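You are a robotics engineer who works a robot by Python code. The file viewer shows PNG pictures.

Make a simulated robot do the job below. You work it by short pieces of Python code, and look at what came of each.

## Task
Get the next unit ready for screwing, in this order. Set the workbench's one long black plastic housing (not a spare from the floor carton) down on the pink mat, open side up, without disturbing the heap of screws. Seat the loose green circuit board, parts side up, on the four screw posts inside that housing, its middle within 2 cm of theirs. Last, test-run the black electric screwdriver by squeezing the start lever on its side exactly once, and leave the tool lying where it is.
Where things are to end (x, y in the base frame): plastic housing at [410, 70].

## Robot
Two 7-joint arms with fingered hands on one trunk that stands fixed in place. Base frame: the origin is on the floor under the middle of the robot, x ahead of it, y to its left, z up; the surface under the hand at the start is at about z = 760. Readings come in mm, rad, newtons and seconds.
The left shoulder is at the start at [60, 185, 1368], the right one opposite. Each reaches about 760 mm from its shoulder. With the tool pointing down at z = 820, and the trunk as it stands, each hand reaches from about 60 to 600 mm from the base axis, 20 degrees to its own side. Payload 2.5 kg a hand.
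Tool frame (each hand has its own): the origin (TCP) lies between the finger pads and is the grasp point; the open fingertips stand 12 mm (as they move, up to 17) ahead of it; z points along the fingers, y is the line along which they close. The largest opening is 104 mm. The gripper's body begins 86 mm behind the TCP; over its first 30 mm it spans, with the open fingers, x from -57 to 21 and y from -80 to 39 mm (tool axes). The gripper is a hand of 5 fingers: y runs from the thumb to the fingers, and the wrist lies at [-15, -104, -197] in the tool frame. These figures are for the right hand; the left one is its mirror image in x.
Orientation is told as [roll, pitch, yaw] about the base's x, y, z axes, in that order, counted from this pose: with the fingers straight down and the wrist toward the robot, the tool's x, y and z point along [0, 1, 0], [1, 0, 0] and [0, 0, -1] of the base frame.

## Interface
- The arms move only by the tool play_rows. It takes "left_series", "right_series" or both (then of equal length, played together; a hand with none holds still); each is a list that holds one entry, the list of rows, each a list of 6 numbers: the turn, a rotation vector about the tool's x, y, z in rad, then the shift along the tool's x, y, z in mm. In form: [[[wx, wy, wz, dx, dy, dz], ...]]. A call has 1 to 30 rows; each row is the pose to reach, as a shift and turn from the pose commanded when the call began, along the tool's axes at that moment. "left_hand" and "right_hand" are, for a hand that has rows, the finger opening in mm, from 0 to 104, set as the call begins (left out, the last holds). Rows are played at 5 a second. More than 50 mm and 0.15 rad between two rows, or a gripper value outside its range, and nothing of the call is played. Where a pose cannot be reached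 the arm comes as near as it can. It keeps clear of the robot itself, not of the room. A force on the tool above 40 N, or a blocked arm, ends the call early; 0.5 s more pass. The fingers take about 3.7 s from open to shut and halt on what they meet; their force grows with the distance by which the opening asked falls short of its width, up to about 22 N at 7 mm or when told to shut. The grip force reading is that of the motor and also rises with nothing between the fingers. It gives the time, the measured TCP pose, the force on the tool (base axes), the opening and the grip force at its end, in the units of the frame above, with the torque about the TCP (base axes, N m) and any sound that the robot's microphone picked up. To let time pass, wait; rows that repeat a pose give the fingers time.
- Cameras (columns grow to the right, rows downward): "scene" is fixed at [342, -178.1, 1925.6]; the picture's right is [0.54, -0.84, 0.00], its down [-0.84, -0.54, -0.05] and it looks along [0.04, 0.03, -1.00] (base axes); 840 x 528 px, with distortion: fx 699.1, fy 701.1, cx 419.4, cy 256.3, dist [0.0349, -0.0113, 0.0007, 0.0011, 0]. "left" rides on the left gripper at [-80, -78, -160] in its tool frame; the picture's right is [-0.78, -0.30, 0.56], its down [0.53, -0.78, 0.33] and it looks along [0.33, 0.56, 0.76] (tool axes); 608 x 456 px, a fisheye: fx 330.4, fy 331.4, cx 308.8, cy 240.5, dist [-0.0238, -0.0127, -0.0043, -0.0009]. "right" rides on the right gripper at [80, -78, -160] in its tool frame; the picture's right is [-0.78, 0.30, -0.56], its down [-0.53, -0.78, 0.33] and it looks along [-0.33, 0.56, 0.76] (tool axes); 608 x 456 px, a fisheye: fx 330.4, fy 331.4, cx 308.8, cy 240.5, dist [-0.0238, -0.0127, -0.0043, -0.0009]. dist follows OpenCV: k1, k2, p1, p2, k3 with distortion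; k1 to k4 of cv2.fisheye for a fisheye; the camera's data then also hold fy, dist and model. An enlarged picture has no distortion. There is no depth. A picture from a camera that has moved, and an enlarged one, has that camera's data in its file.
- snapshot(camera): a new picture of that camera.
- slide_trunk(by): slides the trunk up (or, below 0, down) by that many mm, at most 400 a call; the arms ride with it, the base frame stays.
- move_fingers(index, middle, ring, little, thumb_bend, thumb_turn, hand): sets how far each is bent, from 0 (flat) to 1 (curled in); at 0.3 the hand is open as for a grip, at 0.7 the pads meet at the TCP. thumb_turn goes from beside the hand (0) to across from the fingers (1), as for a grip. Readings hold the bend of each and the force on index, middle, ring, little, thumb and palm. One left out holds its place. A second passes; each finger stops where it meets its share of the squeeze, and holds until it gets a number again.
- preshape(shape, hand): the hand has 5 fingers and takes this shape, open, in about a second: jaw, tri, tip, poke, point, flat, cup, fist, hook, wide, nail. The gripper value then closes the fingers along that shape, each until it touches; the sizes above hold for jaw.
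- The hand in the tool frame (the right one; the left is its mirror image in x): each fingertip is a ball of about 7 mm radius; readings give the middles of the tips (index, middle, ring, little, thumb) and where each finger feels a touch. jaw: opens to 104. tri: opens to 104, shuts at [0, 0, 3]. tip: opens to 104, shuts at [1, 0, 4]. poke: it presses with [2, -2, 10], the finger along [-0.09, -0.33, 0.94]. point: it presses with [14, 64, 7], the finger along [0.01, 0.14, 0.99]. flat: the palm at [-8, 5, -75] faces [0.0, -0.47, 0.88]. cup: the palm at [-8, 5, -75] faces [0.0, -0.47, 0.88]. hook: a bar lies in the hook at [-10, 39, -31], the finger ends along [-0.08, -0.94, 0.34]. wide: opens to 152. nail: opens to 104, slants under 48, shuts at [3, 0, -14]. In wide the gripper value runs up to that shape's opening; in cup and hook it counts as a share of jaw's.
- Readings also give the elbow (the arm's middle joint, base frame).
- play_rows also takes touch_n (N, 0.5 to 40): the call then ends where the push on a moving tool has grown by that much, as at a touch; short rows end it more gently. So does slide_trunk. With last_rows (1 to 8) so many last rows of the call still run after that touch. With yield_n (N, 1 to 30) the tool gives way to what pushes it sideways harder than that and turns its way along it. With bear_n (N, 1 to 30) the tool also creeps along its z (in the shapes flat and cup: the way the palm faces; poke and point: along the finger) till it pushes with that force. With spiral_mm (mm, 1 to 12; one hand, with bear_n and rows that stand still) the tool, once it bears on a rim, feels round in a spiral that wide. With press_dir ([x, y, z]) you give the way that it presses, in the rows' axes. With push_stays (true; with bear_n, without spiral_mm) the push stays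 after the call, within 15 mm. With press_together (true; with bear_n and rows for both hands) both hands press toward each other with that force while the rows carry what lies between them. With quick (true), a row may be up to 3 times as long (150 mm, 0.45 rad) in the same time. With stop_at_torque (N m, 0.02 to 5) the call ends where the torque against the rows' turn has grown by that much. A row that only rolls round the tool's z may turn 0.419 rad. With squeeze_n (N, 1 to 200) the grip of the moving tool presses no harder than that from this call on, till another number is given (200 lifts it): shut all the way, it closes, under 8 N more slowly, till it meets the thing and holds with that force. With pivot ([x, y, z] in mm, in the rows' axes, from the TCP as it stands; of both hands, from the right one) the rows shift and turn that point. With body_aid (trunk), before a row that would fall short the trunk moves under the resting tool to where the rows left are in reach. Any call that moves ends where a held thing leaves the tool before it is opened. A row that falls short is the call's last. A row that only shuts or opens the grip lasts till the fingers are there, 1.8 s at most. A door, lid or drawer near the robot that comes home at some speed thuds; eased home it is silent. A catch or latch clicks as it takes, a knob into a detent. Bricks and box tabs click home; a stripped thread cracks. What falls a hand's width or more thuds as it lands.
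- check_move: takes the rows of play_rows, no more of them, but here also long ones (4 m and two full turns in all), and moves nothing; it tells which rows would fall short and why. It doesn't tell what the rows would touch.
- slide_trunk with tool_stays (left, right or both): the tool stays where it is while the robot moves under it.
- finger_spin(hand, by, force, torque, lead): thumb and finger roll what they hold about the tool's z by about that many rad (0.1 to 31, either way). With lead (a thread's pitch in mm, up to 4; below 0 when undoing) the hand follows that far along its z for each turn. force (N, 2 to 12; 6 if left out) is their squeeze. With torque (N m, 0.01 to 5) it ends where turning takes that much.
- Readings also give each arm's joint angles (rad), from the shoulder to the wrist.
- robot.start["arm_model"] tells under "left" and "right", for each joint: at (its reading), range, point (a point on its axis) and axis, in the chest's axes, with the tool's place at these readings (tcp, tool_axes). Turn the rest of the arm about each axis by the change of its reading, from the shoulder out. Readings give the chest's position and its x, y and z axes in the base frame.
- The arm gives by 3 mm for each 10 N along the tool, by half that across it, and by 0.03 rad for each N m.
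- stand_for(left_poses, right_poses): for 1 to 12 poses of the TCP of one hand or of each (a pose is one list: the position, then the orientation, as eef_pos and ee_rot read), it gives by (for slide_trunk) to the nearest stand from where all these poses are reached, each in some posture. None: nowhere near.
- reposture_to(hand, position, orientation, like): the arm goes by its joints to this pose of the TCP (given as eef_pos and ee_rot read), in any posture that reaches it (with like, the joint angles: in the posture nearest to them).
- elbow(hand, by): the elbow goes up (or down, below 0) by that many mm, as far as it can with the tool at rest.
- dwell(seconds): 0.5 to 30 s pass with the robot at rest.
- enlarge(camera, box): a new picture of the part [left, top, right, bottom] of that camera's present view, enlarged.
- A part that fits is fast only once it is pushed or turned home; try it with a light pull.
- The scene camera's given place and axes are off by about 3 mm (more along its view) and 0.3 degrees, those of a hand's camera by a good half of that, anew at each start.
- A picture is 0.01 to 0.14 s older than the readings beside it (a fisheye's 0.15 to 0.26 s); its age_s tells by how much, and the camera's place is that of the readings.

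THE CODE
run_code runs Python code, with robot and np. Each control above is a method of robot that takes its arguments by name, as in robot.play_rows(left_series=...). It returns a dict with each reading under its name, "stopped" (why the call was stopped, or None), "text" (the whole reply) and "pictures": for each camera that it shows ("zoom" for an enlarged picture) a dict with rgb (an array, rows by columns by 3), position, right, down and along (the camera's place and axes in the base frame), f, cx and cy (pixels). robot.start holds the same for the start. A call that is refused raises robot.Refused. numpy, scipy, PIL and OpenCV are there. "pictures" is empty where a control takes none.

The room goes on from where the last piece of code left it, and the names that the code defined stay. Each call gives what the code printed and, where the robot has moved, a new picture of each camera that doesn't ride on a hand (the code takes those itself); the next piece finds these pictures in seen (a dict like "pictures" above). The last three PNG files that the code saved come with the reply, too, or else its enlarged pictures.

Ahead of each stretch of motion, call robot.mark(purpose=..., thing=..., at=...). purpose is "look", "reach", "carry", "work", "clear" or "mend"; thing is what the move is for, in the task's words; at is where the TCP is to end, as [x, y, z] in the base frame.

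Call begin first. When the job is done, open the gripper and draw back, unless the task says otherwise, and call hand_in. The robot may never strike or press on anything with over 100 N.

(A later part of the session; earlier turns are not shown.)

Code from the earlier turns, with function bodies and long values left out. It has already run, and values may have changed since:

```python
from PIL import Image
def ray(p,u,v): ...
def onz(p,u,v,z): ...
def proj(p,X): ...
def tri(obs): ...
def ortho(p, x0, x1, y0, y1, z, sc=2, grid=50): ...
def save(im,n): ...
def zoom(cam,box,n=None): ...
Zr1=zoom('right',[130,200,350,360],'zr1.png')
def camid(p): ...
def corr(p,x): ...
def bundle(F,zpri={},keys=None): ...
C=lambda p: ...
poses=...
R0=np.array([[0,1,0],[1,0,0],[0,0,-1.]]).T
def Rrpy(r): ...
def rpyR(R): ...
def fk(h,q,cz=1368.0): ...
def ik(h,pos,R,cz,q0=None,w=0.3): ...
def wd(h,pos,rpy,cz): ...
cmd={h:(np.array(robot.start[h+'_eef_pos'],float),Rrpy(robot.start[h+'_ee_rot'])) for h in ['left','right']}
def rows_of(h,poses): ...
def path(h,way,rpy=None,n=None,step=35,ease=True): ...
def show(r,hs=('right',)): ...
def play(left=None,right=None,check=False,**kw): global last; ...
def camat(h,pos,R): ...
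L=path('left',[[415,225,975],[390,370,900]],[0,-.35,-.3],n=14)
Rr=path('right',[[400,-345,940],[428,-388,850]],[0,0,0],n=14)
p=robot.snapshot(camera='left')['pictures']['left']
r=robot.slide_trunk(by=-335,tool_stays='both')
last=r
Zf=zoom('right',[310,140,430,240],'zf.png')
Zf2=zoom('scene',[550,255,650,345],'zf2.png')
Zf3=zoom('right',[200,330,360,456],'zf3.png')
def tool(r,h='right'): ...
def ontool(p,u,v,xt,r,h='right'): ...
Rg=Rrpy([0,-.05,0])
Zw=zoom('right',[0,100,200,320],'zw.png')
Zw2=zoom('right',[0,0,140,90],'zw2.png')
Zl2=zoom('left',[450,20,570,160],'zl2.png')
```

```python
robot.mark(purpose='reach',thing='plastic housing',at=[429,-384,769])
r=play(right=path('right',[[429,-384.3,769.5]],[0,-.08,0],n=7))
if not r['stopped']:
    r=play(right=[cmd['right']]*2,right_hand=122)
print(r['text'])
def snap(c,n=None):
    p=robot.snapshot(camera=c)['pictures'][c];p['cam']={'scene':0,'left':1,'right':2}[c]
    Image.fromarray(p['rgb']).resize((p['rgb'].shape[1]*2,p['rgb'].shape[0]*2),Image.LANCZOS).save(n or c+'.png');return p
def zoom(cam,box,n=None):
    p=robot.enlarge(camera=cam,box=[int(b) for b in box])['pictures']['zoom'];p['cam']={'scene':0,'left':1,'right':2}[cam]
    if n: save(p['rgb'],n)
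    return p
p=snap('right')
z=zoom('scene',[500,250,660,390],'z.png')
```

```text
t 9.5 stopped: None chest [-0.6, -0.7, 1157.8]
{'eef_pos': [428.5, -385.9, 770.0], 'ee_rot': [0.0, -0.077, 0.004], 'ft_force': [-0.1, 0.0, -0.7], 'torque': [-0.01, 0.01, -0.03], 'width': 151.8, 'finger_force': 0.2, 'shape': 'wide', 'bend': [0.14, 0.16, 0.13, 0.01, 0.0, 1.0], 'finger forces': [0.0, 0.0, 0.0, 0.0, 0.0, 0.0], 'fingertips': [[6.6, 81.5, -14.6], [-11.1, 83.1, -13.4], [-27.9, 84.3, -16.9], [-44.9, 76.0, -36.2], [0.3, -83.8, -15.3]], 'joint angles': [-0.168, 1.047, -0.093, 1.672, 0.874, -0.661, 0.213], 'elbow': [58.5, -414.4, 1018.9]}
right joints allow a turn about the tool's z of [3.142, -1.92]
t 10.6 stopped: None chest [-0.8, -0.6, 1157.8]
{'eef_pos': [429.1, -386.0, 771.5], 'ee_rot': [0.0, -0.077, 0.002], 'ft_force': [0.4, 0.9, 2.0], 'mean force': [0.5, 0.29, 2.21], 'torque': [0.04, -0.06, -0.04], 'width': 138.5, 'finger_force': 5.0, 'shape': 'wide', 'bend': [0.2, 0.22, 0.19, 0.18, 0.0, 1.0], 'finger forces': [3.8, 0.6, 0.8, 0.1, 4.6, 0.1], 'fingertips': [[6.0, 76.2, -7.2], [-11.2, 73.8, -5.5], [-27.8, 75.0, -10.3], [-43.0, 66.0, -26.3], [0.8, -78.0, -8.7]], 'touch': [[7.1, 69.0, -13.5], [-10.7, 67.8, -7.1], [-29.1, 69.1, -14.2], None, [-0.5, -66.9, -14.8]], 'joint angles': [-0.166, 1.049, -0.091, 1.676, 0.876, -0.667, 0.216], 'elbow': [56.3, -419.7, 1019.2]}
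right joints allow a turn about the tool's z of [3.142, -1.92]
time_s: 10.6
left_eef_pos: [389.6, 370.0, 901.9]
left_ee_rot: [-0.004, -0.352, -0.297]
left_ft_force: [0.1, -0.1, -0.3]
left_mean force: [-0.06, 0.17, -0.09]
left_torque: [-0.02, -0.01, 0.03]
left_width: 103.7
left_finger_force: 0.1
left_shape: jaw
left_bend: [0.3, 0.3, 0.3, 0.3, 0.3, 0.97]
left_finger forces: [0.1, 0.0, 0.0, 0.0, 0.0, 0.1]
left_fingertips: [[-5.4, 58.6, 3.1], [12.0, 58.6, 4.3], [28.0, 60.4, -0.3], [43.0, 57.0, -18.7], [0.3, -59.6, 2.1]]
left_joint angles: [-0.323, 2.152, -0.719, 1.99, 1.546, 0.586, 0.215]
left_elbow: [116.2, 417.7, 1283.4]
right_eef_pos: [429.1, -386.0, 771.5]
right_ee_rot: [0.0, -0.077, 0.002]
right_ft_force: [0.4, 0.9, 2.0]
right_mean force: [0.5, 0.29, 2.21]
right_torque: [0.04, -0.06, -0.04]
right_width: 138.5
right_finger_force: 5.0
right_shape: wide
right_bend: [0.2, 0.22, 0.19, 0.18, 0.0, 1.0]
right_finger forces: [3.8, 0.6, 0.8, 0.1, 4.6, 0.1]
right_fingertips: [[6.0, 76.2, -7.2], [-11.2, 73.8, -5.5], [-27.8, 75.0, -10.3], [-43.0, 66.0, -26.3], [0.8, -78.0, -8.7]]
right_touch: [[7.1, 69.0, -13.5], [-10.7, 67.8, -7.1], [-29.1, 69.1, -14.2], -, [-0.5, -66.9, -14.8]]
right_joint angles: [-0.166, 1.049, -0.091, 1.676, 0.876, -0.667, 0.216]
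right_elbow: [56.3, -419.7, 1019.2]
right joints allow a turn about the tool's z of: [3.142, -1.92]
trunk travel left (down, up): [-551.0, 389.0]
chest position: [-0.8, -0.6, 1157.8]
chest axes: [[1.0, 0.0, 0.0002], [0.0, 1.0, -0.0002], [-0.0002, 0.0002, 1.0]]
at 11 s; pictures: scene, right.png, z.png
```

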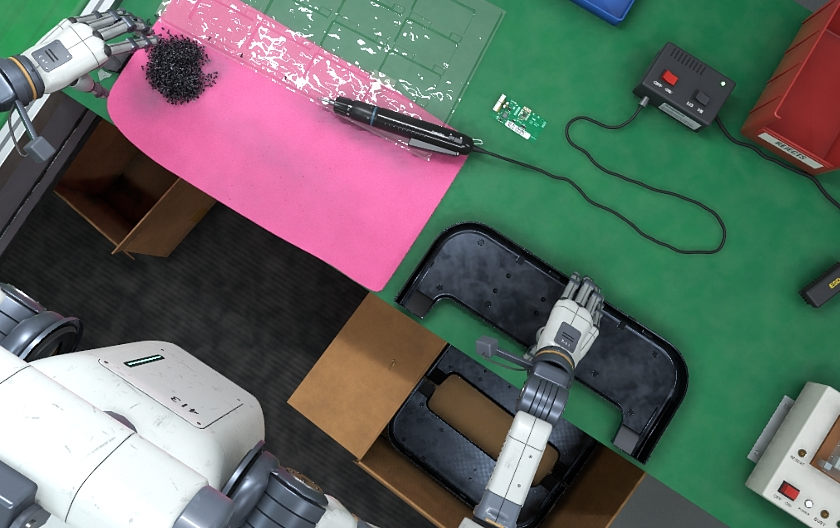

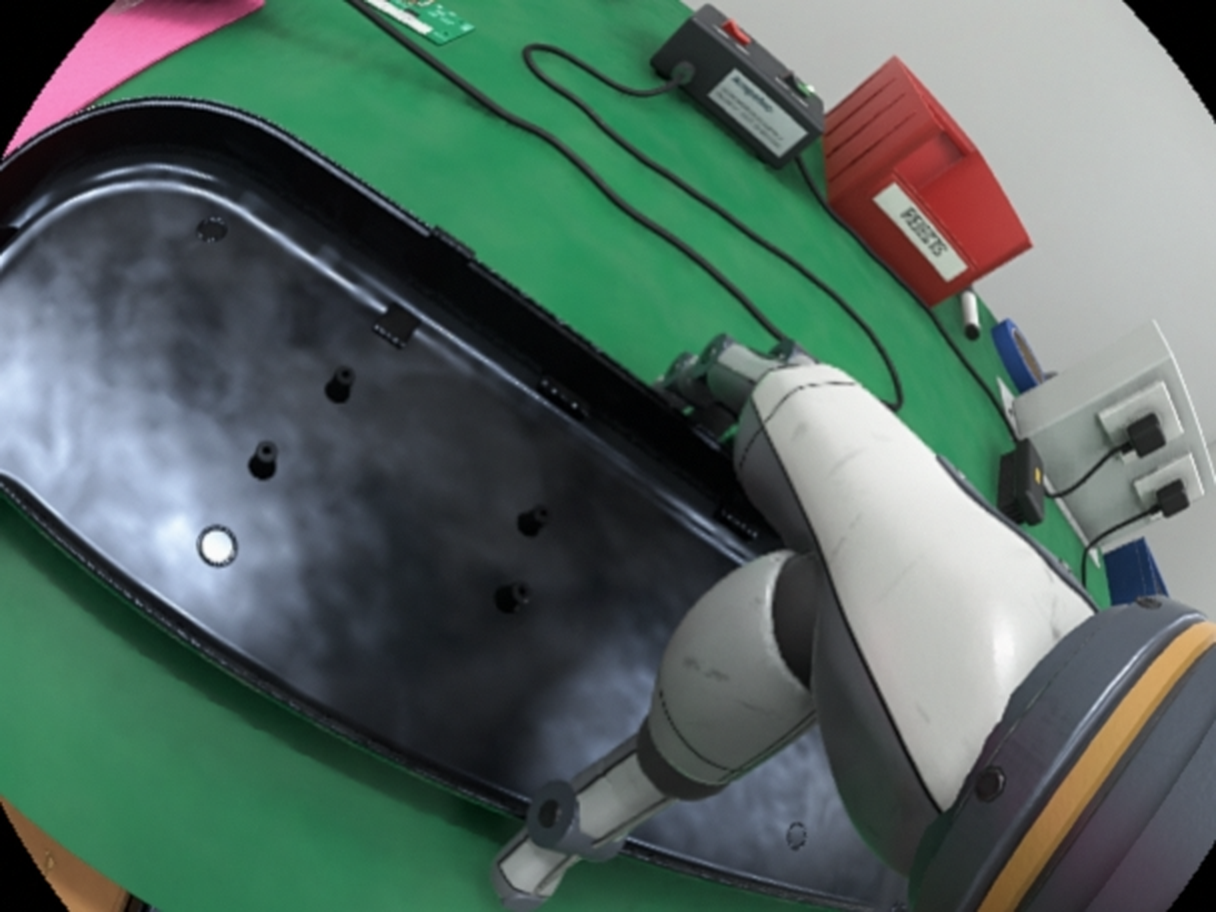

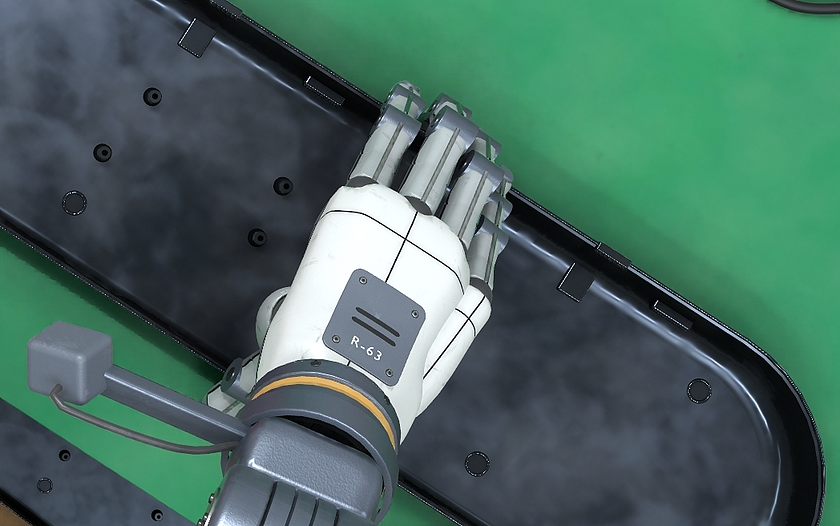

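```python
r=robot.dwell(seconds=0.6);show(r);last=r
def onx(p,u,v,x):
    o,d=ray(p,u,v); return (o+d*(x-o[0])/d[0]).round(1)
print([onx(C(Zr1),u,v,361.5) for u,v in [(330,383),(400,421),(470,459)]])
P0right['cam']=2
print('thumb IP jaw',ontool(C(P0right),269,385,11,robot.start))
z=zoom('right',[200,330,360,456],'zf3.png');Zg1=z
z=zoom('right',[290,140,420,250],'zf.png');Zg2=z
Zg3=zoom('right',[80,140,300,330],'zg3.png')
```

```text
t 11.2 stopped: None chest [-0.9, -0.5, 1157.8]
{'eef_pos': [428.7, -385.9, 771.7], 'ee_rot': [0.001, -0.079, 0.002], 'ft_force': [-0.5, 0.0, 4.5], 'mean force': [-1.71, 0.22, 3.32], 'torque': [0.01, 0.05, -0.02], 'width': 134.6, 'finger_force': 10.0, 'shape': 'wide', 'bend': [0.2, 0.22, 0.2, 0.18, 0.0, 1.0], 'finger forces': [6.6, 1.4, 2.3, 0.0, 11.0, 0.0], 'fingertips': [[6.0, 76.2, -7.2], [-11.1, 73.8, -4.6], [-27.1, 74.9, -10.1], [-43.1, 66.0, -25.1], [1.7, -75.6, -9.0]], 'touch': [[7.0, 70.0, -14.6], [-10.8, 68.5, -7.4], [-27.2, 68.3, -14.0], None, [-0.7, -66.3, -15.5]], 'joint angles': [-0.171, 1.049, -0.087, 1.677, 0.874, -0.663, 0.218], 'elbow': [57.6, -417.9, 1021.2]}
[array([ 361.5, -269.8,  783.7]), array([ 361.5, -316.9,  782.4]), array([ 361.5, -367.7,  781.1])]
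thumb IP jaw [ 11.  -53.8 -16.9]
at 11 s; pictures: scene, zf3.png, zf.png, zg3.png
```

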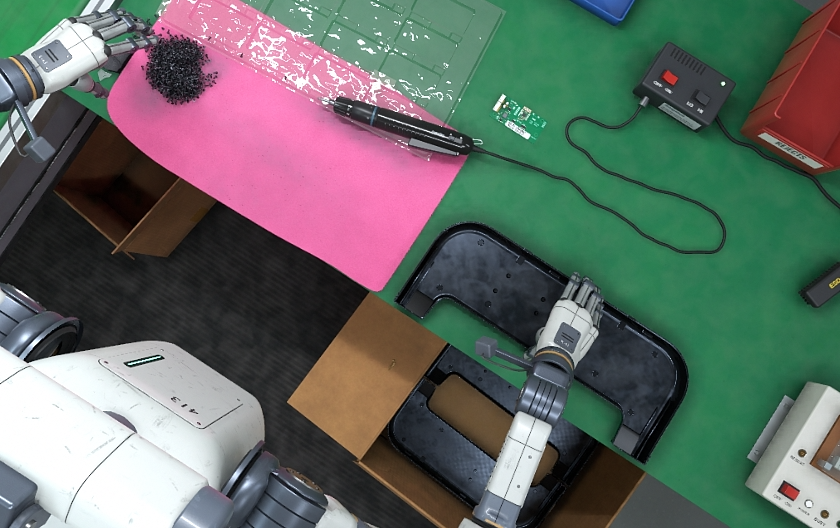

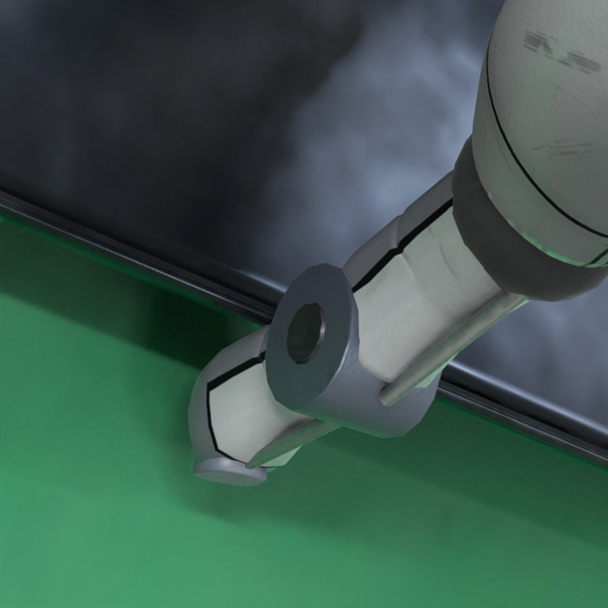

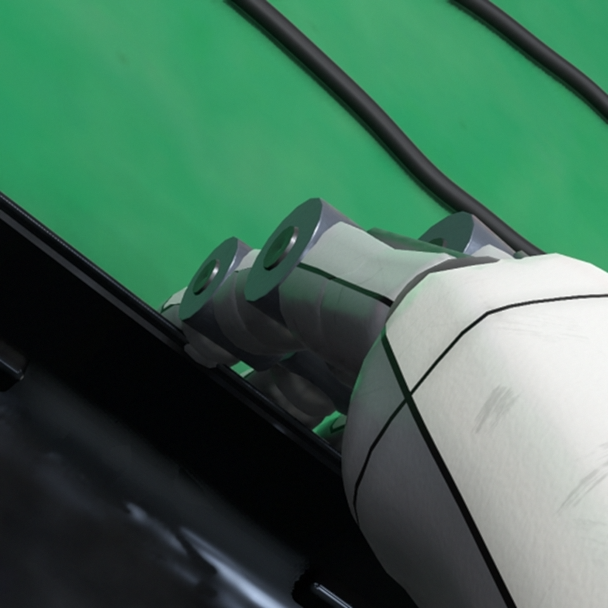

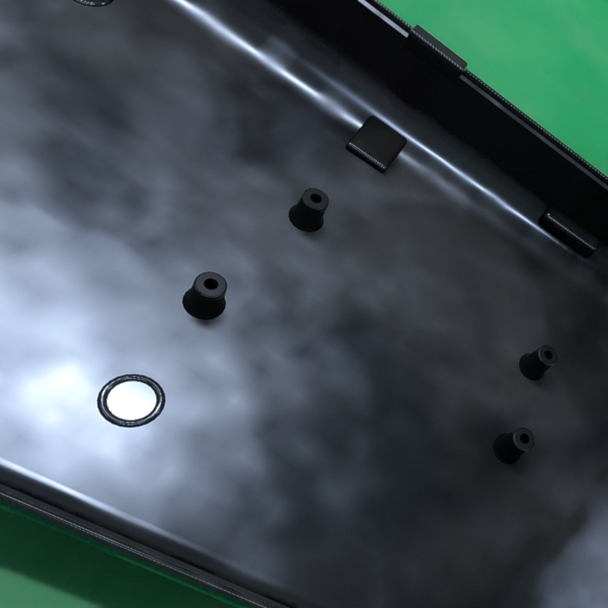

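```python
robot.mark(purpose='carry',thing='plastic housing',at=[432,64,773])
r=play(right=path('right',[[429,-384.3,805]],n=8))
Zg4=zoom('right',[80,140,300,330],'zg3.png')
Zh4=zoom('scene',[385,205,705,475],'zh.png')
```

```text
t 12.9 stopped: stopped in row 7 (right hand): the held thing left the tool; the commanded pose is now the measured one chest [-0.6, -0.7, 1157.8]
{'eef_pos': [428.5, -384.8, 802.4], 'ee_rot': [0.0, -0.079, 0.002], 'ft_force': [-0.4, 0.5, -0.5], 'torque': [0.02, 0.04, -0.02], 'width': 122.2, 'finger_force': 0.0, 'shape': 'wide', 'bend': [0.28, 0.26, 0.24, 0.2, 0.12, 1.0], 'finger forces': [0.0, 0.1, 0.1, 0.1, 0.0, 0.0], 'fingertips': [[5.8, 63.8, -0.8], [-11.3, 66.0, -1.2], [-27.2, 68.8, -5.1], [-43.6, 64.5, -25.4], [0.3, -62.9, -1.3]], 'joint angles': [-0.216, 1.119, -0.016, 1.759, 0.909, -0.717, 0.265], 'elbow': [50.5, -427.0, 1036.5]}
right joints allow a turn about the tool's z of [3.491, -2.269]
stopped in row 7 (right hand) the held thing left the tool; the commanded pose is now the measured one
at 13 s; pictures: scene, zg3.png, zh.png
```

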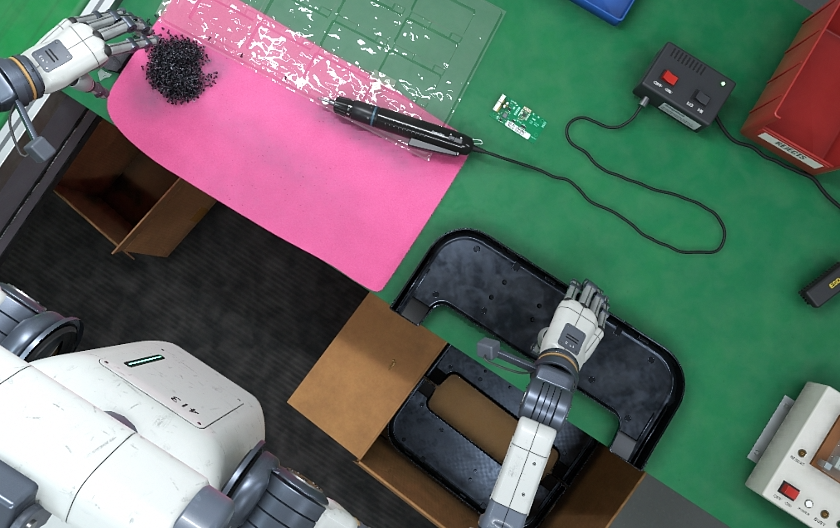

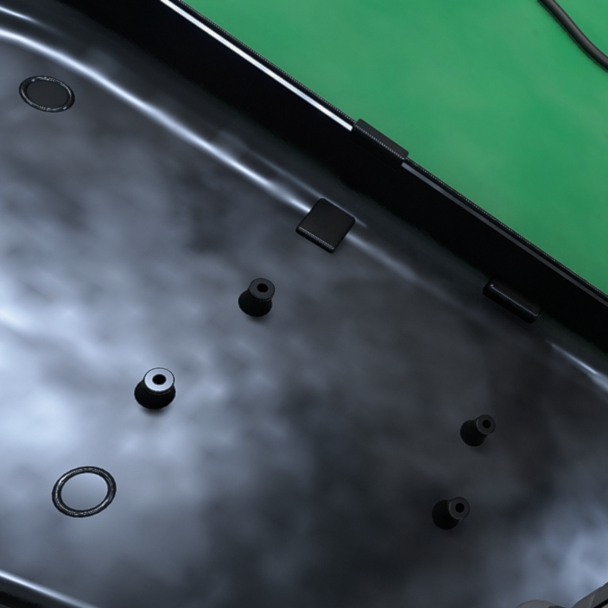

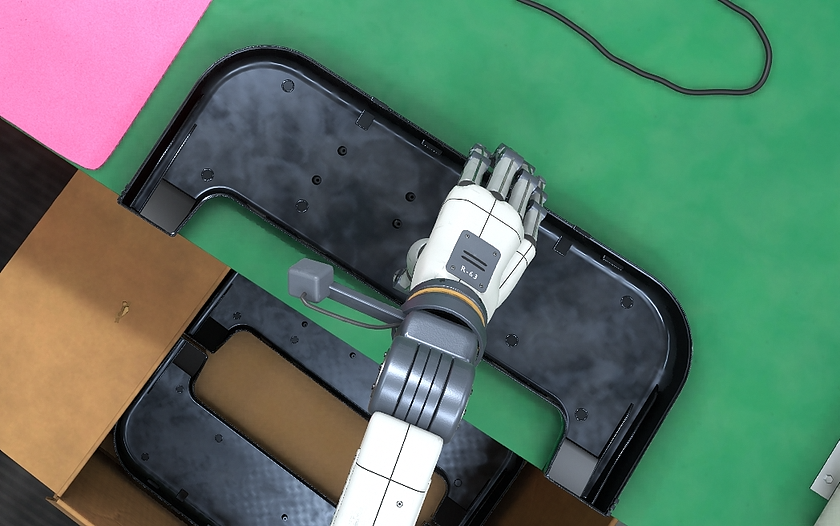

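```python
Zh5=zoom('scene',[380,260,480,340],'zh5.png')
Zh6=zoom('scene',[590,310,710,410],'zh6.png')
save(np.vstack([ortho(C(Zh5),280,380,-260,-130,783,5,10),ortho(C(Zh6),420,510,-630,-500,790,5,10)]),'o.png')
L=path('left',[[350,100,930],[311,-177,930]],[0,0,-np.pi/2],n=20);Rr=path('right',[[455,-460,842],[481,-555,850]],[0,0,0],n=20)
play(L,Rr,check=True)
print(robot.stand_for(left_poses=[[311,-177,775,0,0,-1.571],[320,50,815,0,0,-1.571],[328,273,778,0,0,-1.571]],right_poses=[[481,-555,780,0,0,0],[490,-330,820,0,0,0],[499,-105,783,0,0,0]]))
for cz in [1158,1035]:
  for pos in [[311,-177,930],[311,-177,775],[320,50,815],[328,273,815]]:
    q,e,er=ik('left',np.array(pos,float),Rrpy([0,0,-np.pi/2]),cz);print(cz,pos,q.round(2),round(e,1),round(er,3),fk('left',q,cz)[2][3].round(0))
```

```text
every row is in reach
left fingertips at the last pose, as now bent (base frame): [[307.0, -234.0, 925.0], [324.0, -235.0, 924.0], [341.0, -236.0, 928.0], [356.0, -233.0, 947.0], [313.0, -117.0, 926.0]]
right fingertips at the last pose, as now bent (base frame): [[545.0, -549.0, 850.0], [547.0, -566.0, 850.0], [549.0, -582.0, 854.0], [546.0, -598.0, 874.0], [419.0, -554.0, 850.0]]
{'stopped': None, 'text': 'by: -100.0', 'by': -100.0, 'pictures': {}}
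1158 [311, -177, 930] [ 0.65 -0.25 -0.81  1.74  0.71 -1.73 -0.34] 0.0 0.0 [228. 103. 962.]
1158 [311, -177, 775] [ 0.43 -0.12 -0.93  1.51  0.63 -1.3  -0.58] 0.0 0.0 [181. 138. 920.]
1158 [320, 50, 815] [ 0.23  0.45 -0.46  2.03  1.05 -1.56 -0.81] 0.0 0.0 [134. 294. 922.]
1158 [328, 273, 815] [ 0.08  0.59  0.25  1.74  1.27 -1.92 -1.44] 0.0 0.0 [ 96. 338. 938.]
1035 [311, -177, 930] [ 0.99 -0.4  -0.65  1.69  0.87 -1.95 -0.16] 0.0 0.0 [272.  68. 914.]
1035 [311, -177, 775] [ 0.59 -0.21 -0.85  1.72  0.69 -1.65 -0.38] 0.0 0.0 [217. 114. 826.]
1035 [320, 50, 815] [ 0.5   0.33 -0.33  2.19  1.22 -1.94 -0.5 ] 0.0 0.0 [201. 266. 819.]
1035 [328, 273, 815] [ 0.27  0.82  0.22  1.89  1.63 -2.01 -1.07] 0.0 0.0 [127. 386. 867.]
at 13 s; pictures: scene, zh5.png, zh6.png, o.png
```

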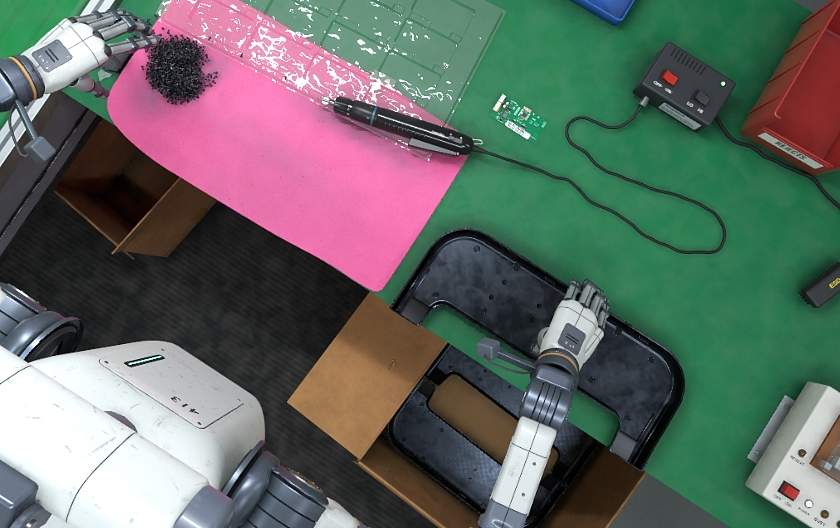

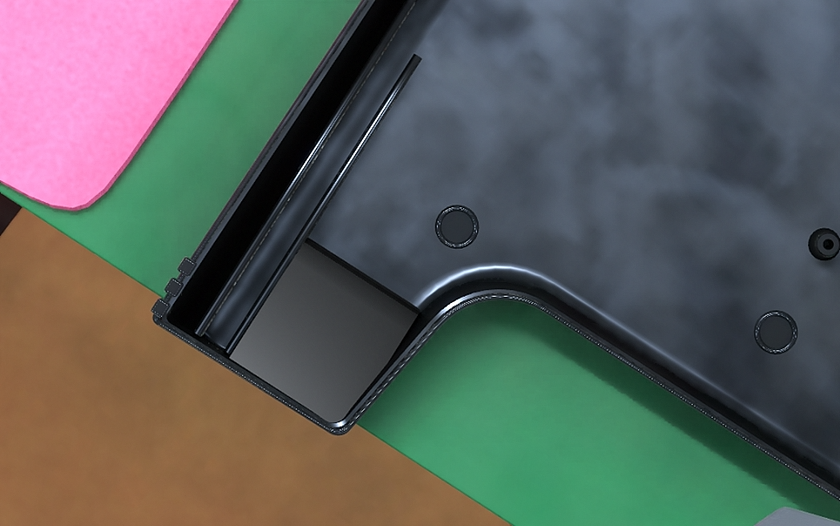

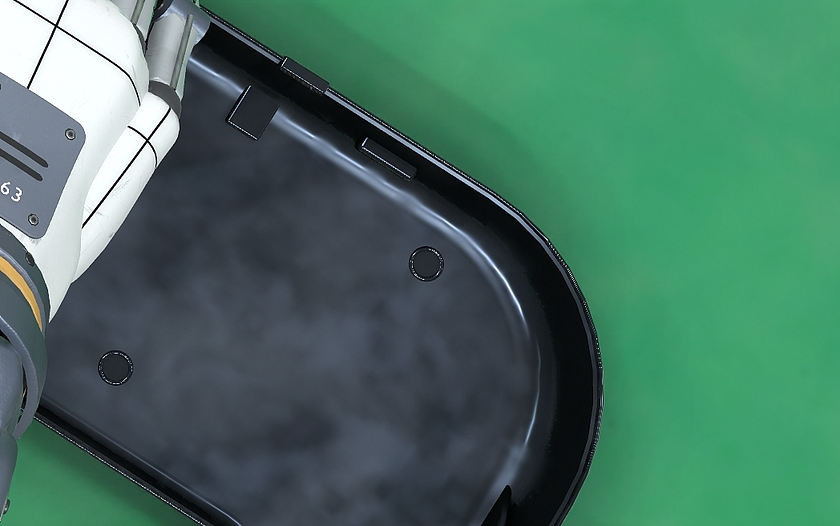

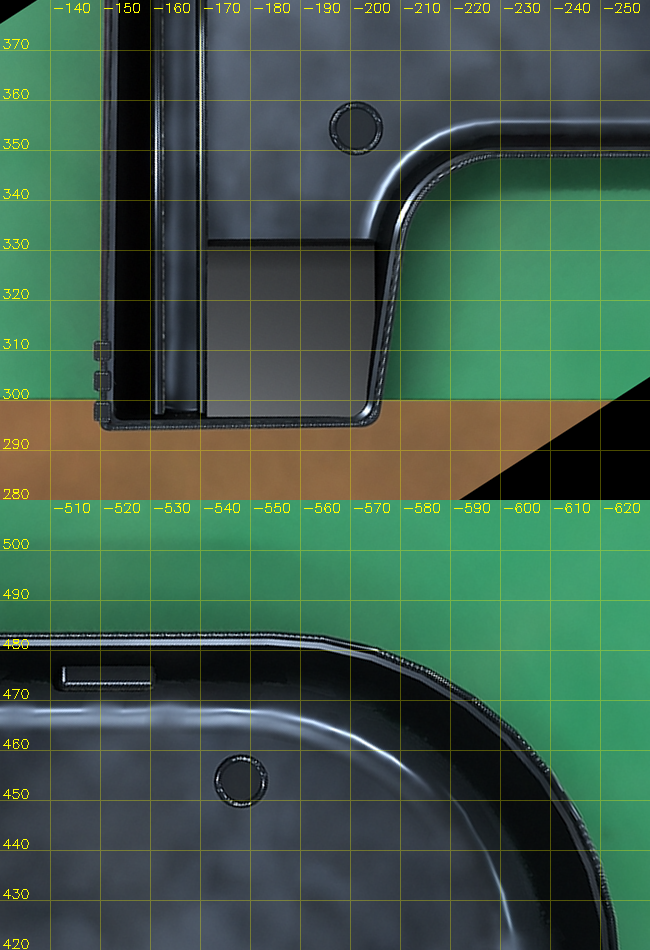

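```python
robot.mark(purpose='mend',thing='plastic housing',at=[482,-547,850])
r=robot.preshape(shape='jaw',hand='right');r=robot.preshape(shape='tri',hand='left');show(r,['left'])
L=path('left',[[352,100,930],[316,-179,930]],[0,0,-np.pi/2],n=20);Rr=path('right',[[455,-460,842],[482,-547,850]],[0,0,0],n=20)
r=play(L,Rr,left_hand=80,right_hand=30)
```

```text
t 14.7 stopped: None chest [-0.6, -0.7, 1157.8]
{'eef_pos': [389.7, 369.9, 901.9], 'ee_rot': [-0.004, -0.352, -0.297], 'ft_force': [0.6, 0.0, -0.6], 'torque': [0.02, -0.01, 0.03], 'width': 102.2, 'finger_force': 0.1, 'shape': 'tri', 'bend': [0.31, 0.3, 0.94, 0.93, 0.3, 0.97], 'finger forces': [0.1, 0.0, 0.1, 0.0, 0.1, 0.0], 'fingertips': [[-8.1, 58.3, 2.5], [8.7, 59.2, 3.5], [25.5, -6.9, -52.8], [35.8, -9.0, -56.4], [0.3, -59.6, 2.1]], 'joint angles': [-0.323, 2.152, -0.719, 1.99, 1.548, 0.586, 0.215], 'elbow': [116.2, 417.7, 1283.4]}
t 20.1 stopped: None chest [-0.7, -1.0, 1156.8]
{'eef_pos': [319.0, -176.5, 927.2], 'ee_rot': [-0.002, 0.002, -1.567], 'ft_force': [0.1, 0.0, -0.8], 'torque': [0.03, -0.05, -0.02], 'width': 78.9, 'finger_force': 0.1, 'shape': 'tri', 'bend': [0.39, 0.4, 0.95, 0.96, 0.4, 0.99], 'finger forces': [0.1, 0.0, 0.0, 0.0, 0.0, 0.0], 'fingertips': [[-8.7, 47.5, 3.5], [8.9, 45.8, 4.1], [25.8, -7.9, -54.8], [35.4, -8.1, -62.0], [0.4, -47.9, 3.6]], 'joint angles': [1.096, 0.021, -1.22, 1.717, 1.145, -1.295, -0.042], 'elbow': [304.0, 171.8, 1039.6]}
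{'eef_pos': [482.8, -545.9, 849.9], 'ee_rot': [0.003, 0.001, -0.002], 'ft_force': [0.0, -0.2, 0.1], 'torque': [0.02, 0.01, 0.03], 'width': 31.7, 'finger_force': 0.0, 'shape': 'jaw', 'bend': [0.59, 0.58, 0.59, 0.58, 0.57, 1.0], 'finger forces': [0.0, 0.0, 0.1, 0.1, 0.1, 0.0], 'fingertips': [[6.4, 20.9, 4.0], [-11.7, 23.0, 3.7], [-27.5, 22.7, -0.1], [-41.8, 25.6, -11.3], [-0.6, -22.8, 2.8]], 'joint angles': [0.663, 1.026, -0.251, 0.782, 1.304, -1.042, -0.639], 'elbow': [164.6, -412.9, 1054.9]}
left joints allow a turn about the tool's z of [1.222, -1.745]
right joints allow a turn about the tool's z of [1.92, -0.175]
at 20 s; pictures: scene
```

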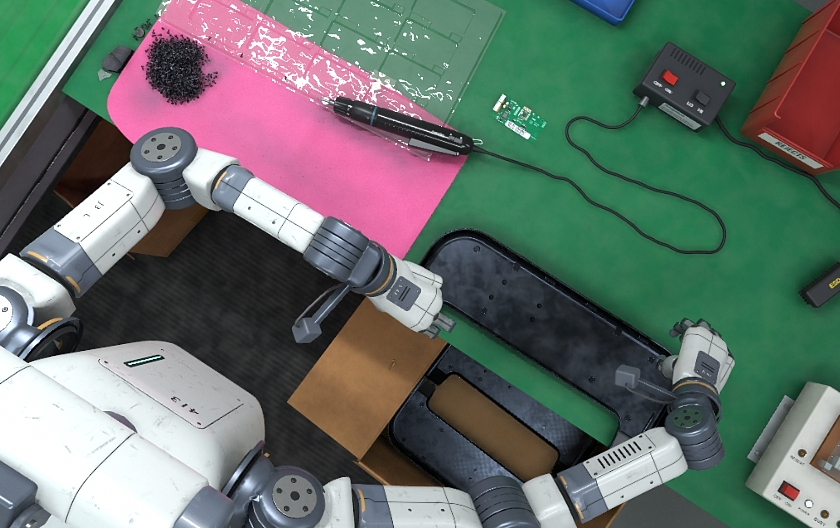

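```python
cmd['left']=(np.array([318.8,-177.0,927.5]),Rrpy([-0.001,0.001,-1.569]))
robot.mark(purpose='reach',thing='plastic housing',at=[316,-179,778])
r=robot.slide_trunk(by=-112,tool_stays='right');show(r,['left','right']);last=r
pl=snap('left');pr=snap('right')
```

```text
t 22.5 stopped: None chest [-0.9, 0.4, 1046.6]
{'eef_pos': [318.6, -176.8, 816.3], 'ee_rot': [-0.002, 0.002, -1.567], 'ft_force': [0.5, -0.2, -0.5], 'torque': [0.01, -0.02, 0.03], 'width': 78.9, 'finger_force': 0.0, 'shape': 'tri', 'bend': [0.39, 0.4, 0.95, 0.96, 0.4, 0.99], 'finger forces': [0.1, 0.0, 0.1, 0.0, 0.0, 0.0], 'fingertips': [[-8.7, 47.5, 3.5], [8.9, 45.8, 4.1], [25.8, -7.9, -54.8], [35.4, -8.1, -62.0], [0.4, -47.9, 3.6]], 'joint angles': [1.098, 0.023, -1.222, 1.717, 1.145, -1.293, -0.04], 'elbow': [304.9, 169.2, 928.8]}
{'eef_pos': [481.4, -546.9, 849.6], 'ee_rot': [0.003, 0.001, -0.003], 'ft_force': [-0.6, 0.7, 1.1], 'torque': [-0.01, -0.01, -0.01], 'width': 31.7, 'finger_force': 0.1, 'shape': 'jaw', 'bend': [0.59, 0.58, 0.59, 0.58, 0.57, 1.0], 'finger forces': [0.0, 0.0, 0.1, 0.0, 0.0, 0.0], 'fingertips': [[6.4, 20.9, 4.0], [-11.7, 23.0, 3.7], [-27.5, 22.7, -0.1], [-41.8, 25.6, -11.3], [-0.6, -22.8, 2.8]], 'joint angles': [0.876, 1.136, -0.295, 0.915, 1.248, -1.288, -0.49], 'elbow': [164.7, -429.5, 983.2]}
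at 22 s; pictures: scene, left.png, right.png
```

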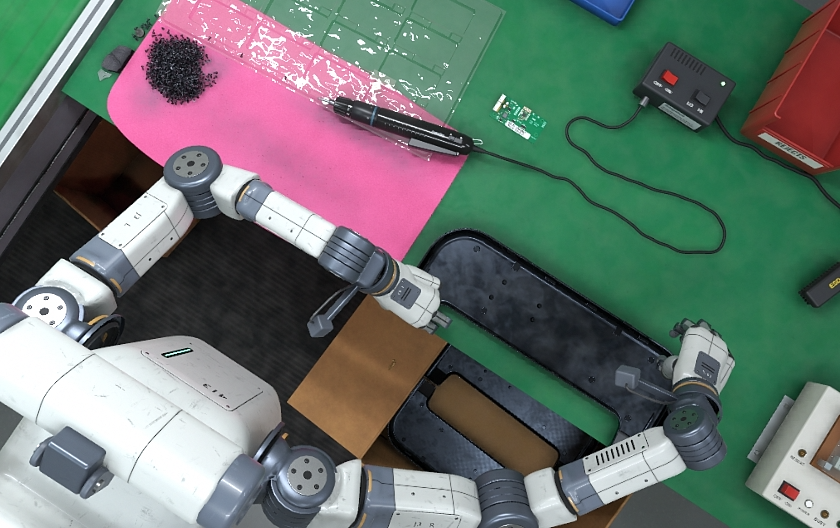

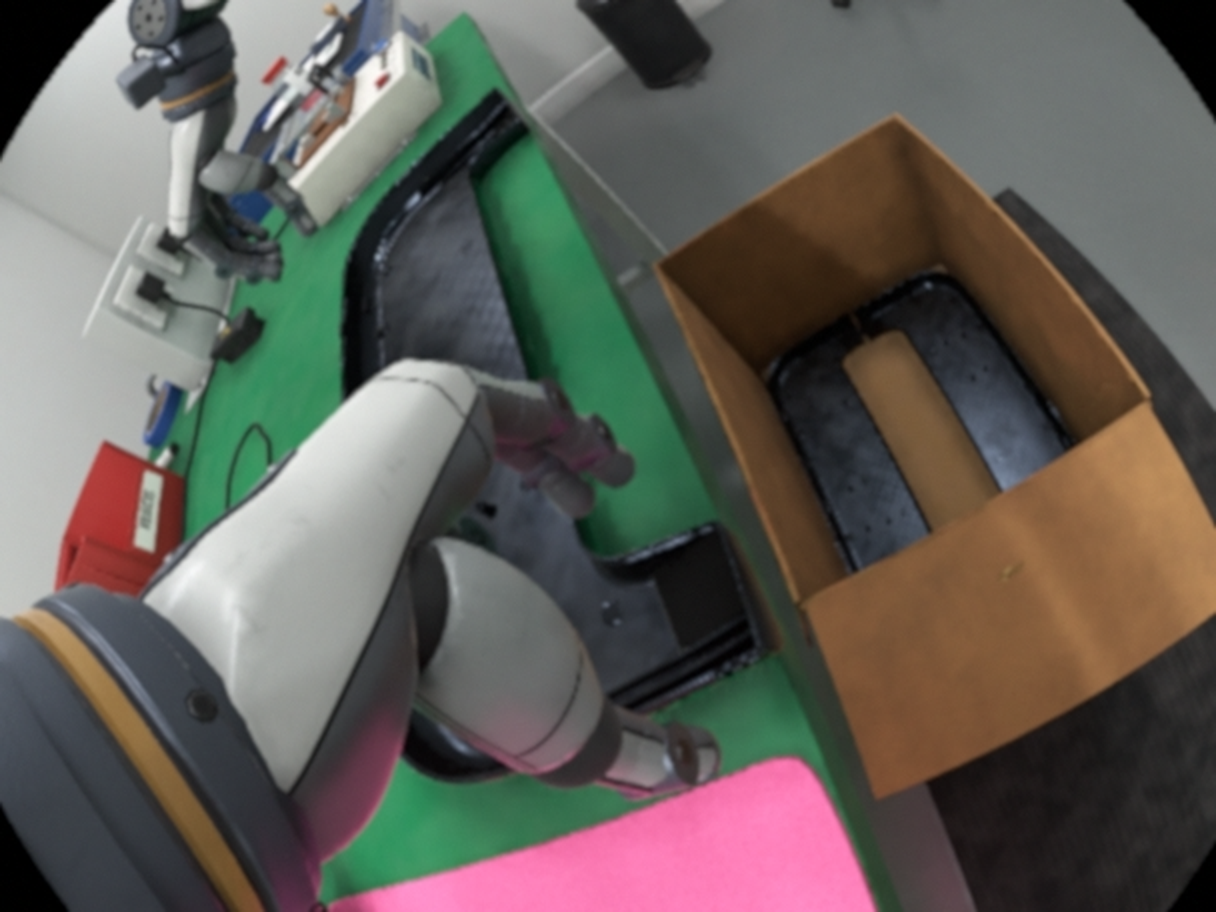

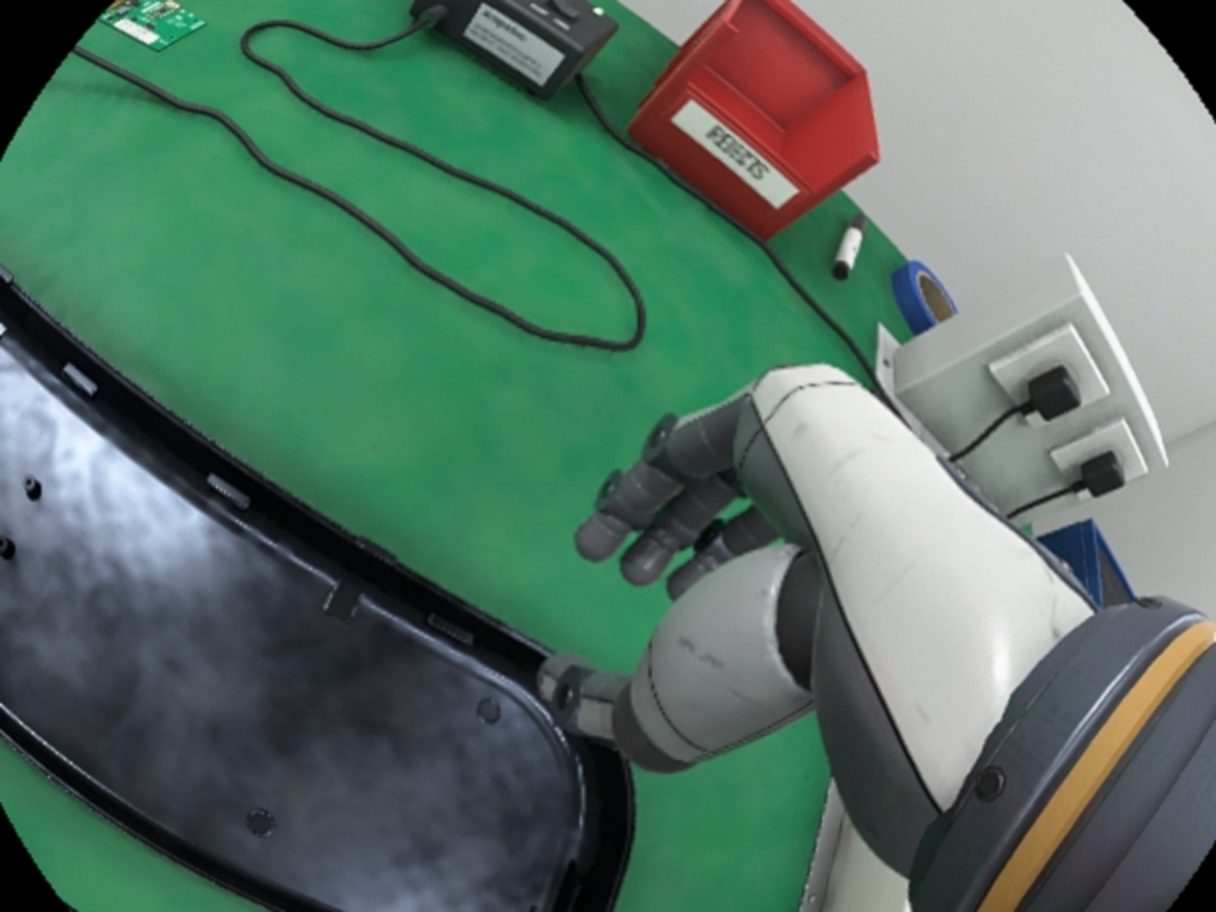

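```python
cmd['left']=(np.array([318.7,-177.0,816.0]),Rrpy([-0.001,0.001,-1.569]))
Zl3=zoom('left',[280,230,420,370],'a.png')
Zl4=zoom('left',[110,30,290,200],'b.png')
Zr3=zoom('right',[150,250,330,400],'c.png')
RL=Rrpy([0,0,-np.pi/2]);gl=np.array([316,-179,776.]);gr=np.array([481,-547,783.])
D=[[0,0,0],[0,0,30],[5,150,35],[12,300,35],[17,450,30],[17,450,3]]
play([(gl+d,RL) for d in D],[(gr+d,R0) for d in D],check=True)
```

```text
every row is in reach
left fingertips at the last pose, as now bent (base frame): [[325.0, 224.0, 775.0], [342.0, 225.0, 775.0], [358.0, 278.0, 834.0], [369.0, 279.0, 841.0], [333.0, 319.0, 776.0]]
right fingertips at the last pose, as now bent (base frame): [[519.0, -91.0, 781.0], [521.0, -109.0, 781.0], [521.0, -125.0, 785.0], [523.0, -139.0, 797.0], [475.0, -97.0, 782.0]]
at 22 s; pictures: scene, a.png, b.png, c.png
```

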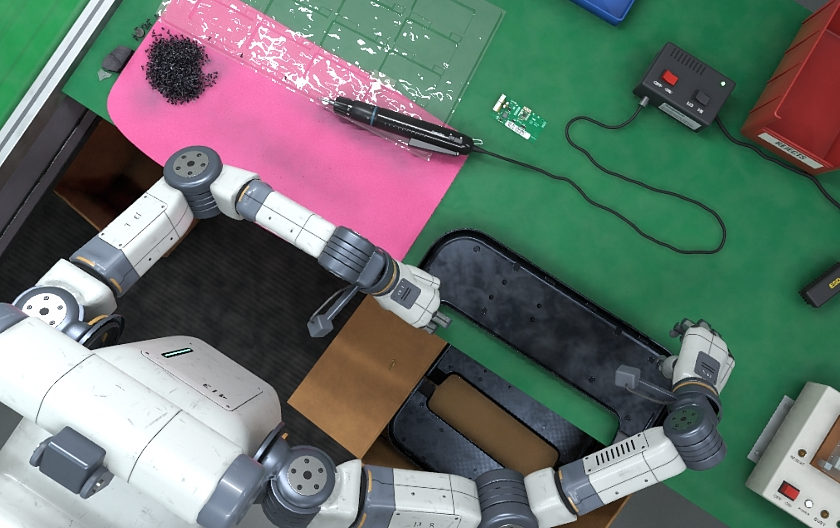

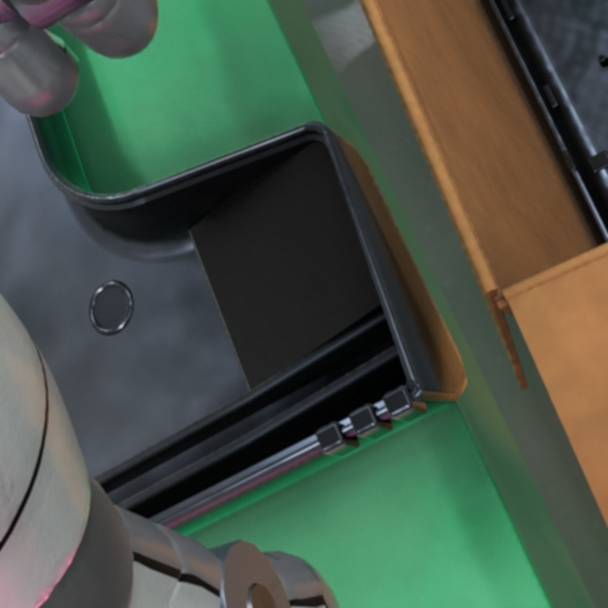

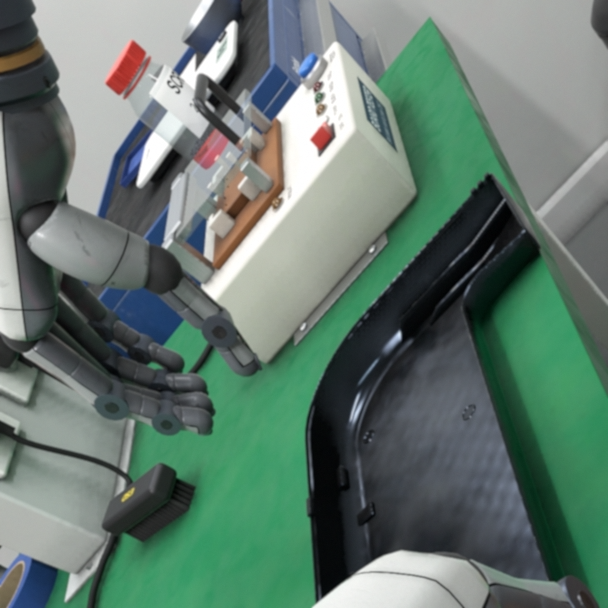

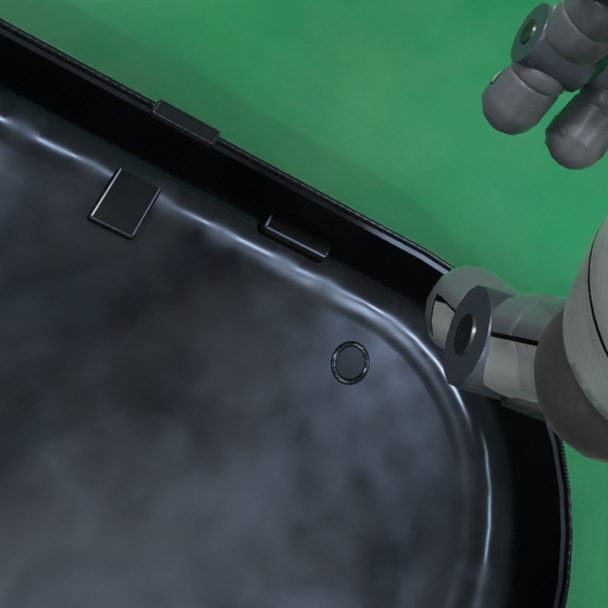

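```python
for a,b in [((341,435),(320,122)),((153,320),(421,405)),((173,286),(364,420)),((457,226),(111,307))]:
    print(tri([(C(Zh5),*a),(C(Zl3),*b)]))
robot.mark(purpose='reach',thing='plastic housing',at=[481,-547,783])
r=play(path('left',[gl],[0,0,-np.pi/2],n=7),path('right',[gr],[0,0,0],n=7),left_hand=72,right_hand=24)
if not r['stopped']:
    r=play([cmd['left']]*6,[cmd['right']]*6,left_hand=45,right_hand=0)
Zl5=zoom('left',[250,190,420,400],'a.png')
Zl6=zoom('left',[130,30,310,200],'b.png')
Zr5=zoom('right',[200,200,380,360],'c.png')
```

```text
(array([ 295.4, -205.3,  775.8]), [0.0, 0.0])
(array([ 295.1, -150.3,  789.7]), [0.8, 0.8])
(array([ 304.1, -150.7,  791.6]), [0.3, 0.3])
(array([ 354.6, -201.8,  762. ]), [0.2, 0.2])
t 24.2 stopped: None chest [-0.9, 0.4, 1046.5]
{'eef_pos': [314.7, -179.0, 775.9], 'ee_rot': [-0.002, 0.002, -1.567], 'ft_force': [-0.8, -0.3, 0.6], 'torque': [0.0, -0.01, -0.02], 'width': 73.5, 'finger_force': 0.1, 'shape': 'tri', 'bend': [0.42, 0.42, 0.95, 0.96, 0.41, 0.99], 'finger forces': [0.0, 0.1, 0.0, 0.0, 0.0, 0.1], 'fingertips': [[-7.8, 42.5, 3.6], [8.3, 42.2, 4.3], [25.8, -7.9, -54.8], [37.1, -8.1, -61.7], [0.0, -43.9, 3.6]], 'joint angles': [1.019, 0.035, -1.283, 1.693, 1.077, -1.216, -0.073], 'elbow': [293.4, 176.1, 908.8]}
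{'eef_pos': [481.6, -545.8, 782.2], 'ee_rot': [0.003, 0.001, -0.003], 'ft_force': [0.6, 0.0, 0.6], 'torque': [0.02, -0.01, 0.01], 'width': 22.9, 'finger_force': 0.1, 'shape': 'jaw', 'bend': [0.61, 0.6, 0.61, 0.61, 0.61, 1.0], 'finger forces': [0.0, 0.0, 0.1, 0.0, 0.0, 0.0], 'fingertips': [[6.5, 19.0, 4.5], [-11.1, 18.6, 3.5], [-28.0, 19.6, 0.3], [-41.3, 21.3, -12.2], [-0.7, -19.6, 3.0]], 'joint angles': [0.7, 1.089, -0.253, 0.874, 1.293, -1.133, -0.555], 'elbow': [155.8, -425.1, 958.2]}
left joints allow a turn about the tool's z of [1.222, -1.396]
right joints allow a turn about the tool's z of [1.92, -0.175]
t 26.5 stopped: None chest [-0.9, 0.4, 1046.5]
{'eef_pos': [314.7, -178.9, 775.6], 'ee_rot': [0.0, -0.002, -1.568], 'ft_force': [-0.9, 0.1, -0.4], 'mean force': [-0.14, 0.38, 0.09], 'torque': [-0.11, 0.06, -0.07], 'width': 48.6, 'finger_force': 11.9, 'shape': 'tri', 'bend': [0.53, 0.51, 1.0, 1.0, 0.52, 1.0], 'finger forces': [5.0, 6.3, 0.0, 0.1, 12.5, 0.0], 'fingertips': [[-7.8, 29.1, 4.5], [8.7, 31.4, 4.3], [25.8, -6.6, -65.1], [36.5, -5.6, -71.4], [0.1, -33.9, 3.5]], 'touch': [[-8.4, 24.8, 2.9], [11.1, 28.0, 3.0], None, None, [0.1, -29.6, -1.4]], 'joint angles': [1.018, 0.038, -1.283, 1.693, 1.079, -1.213, -0.077], 'elbow': [291.0, 176.3, 908.7]}
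{'eef_pos': [481.3, -545.9, 781.7], 'ee_rot': [0.001, 0.002, 0.001], 'ft_force': [-0.6, -0.7, 0.2], 'mean force': [0.24, -0.55, -0.01], 'torque': [-0.01, -0.03, 0.14], 'width': 0.0, 'finger_force': 21.6, 'shape': 'jaw', 'bend': [0.7, 0.7, 0.71, 0.72, 0.7, 1.0], 'finger forces': [10.2, 8.0, 3.9, 0.0, 21.0, 0.0], 'fingertips': [[7.3, 6.1, 3.9], [-11.4, 4.9, 3.8], [-28.1, 2.1, 1.3], [-42.6, 2.1, -11.7], [1.3, -6.6, 1.7]], 'touch': [[7.2, 1.7, 3.9], [-9.2, 1.1, 3.8], [-27.2, -3.3, 0.8], None, [0.7, -1.8, 3.2]], 'joint angles': [0.702, 1.089, -0.253, 0.873, 1.295, -1.133, -0.56], 'elbow': [155.8, -425.1, 958.2]}
left joints allow a turn about the tool's z of [1.222, -1.396]
right joints allow a turn about the tool's z of [1.92, -0.175]
at 26 s; pictures: scene, a.png, b.png, c.png
```

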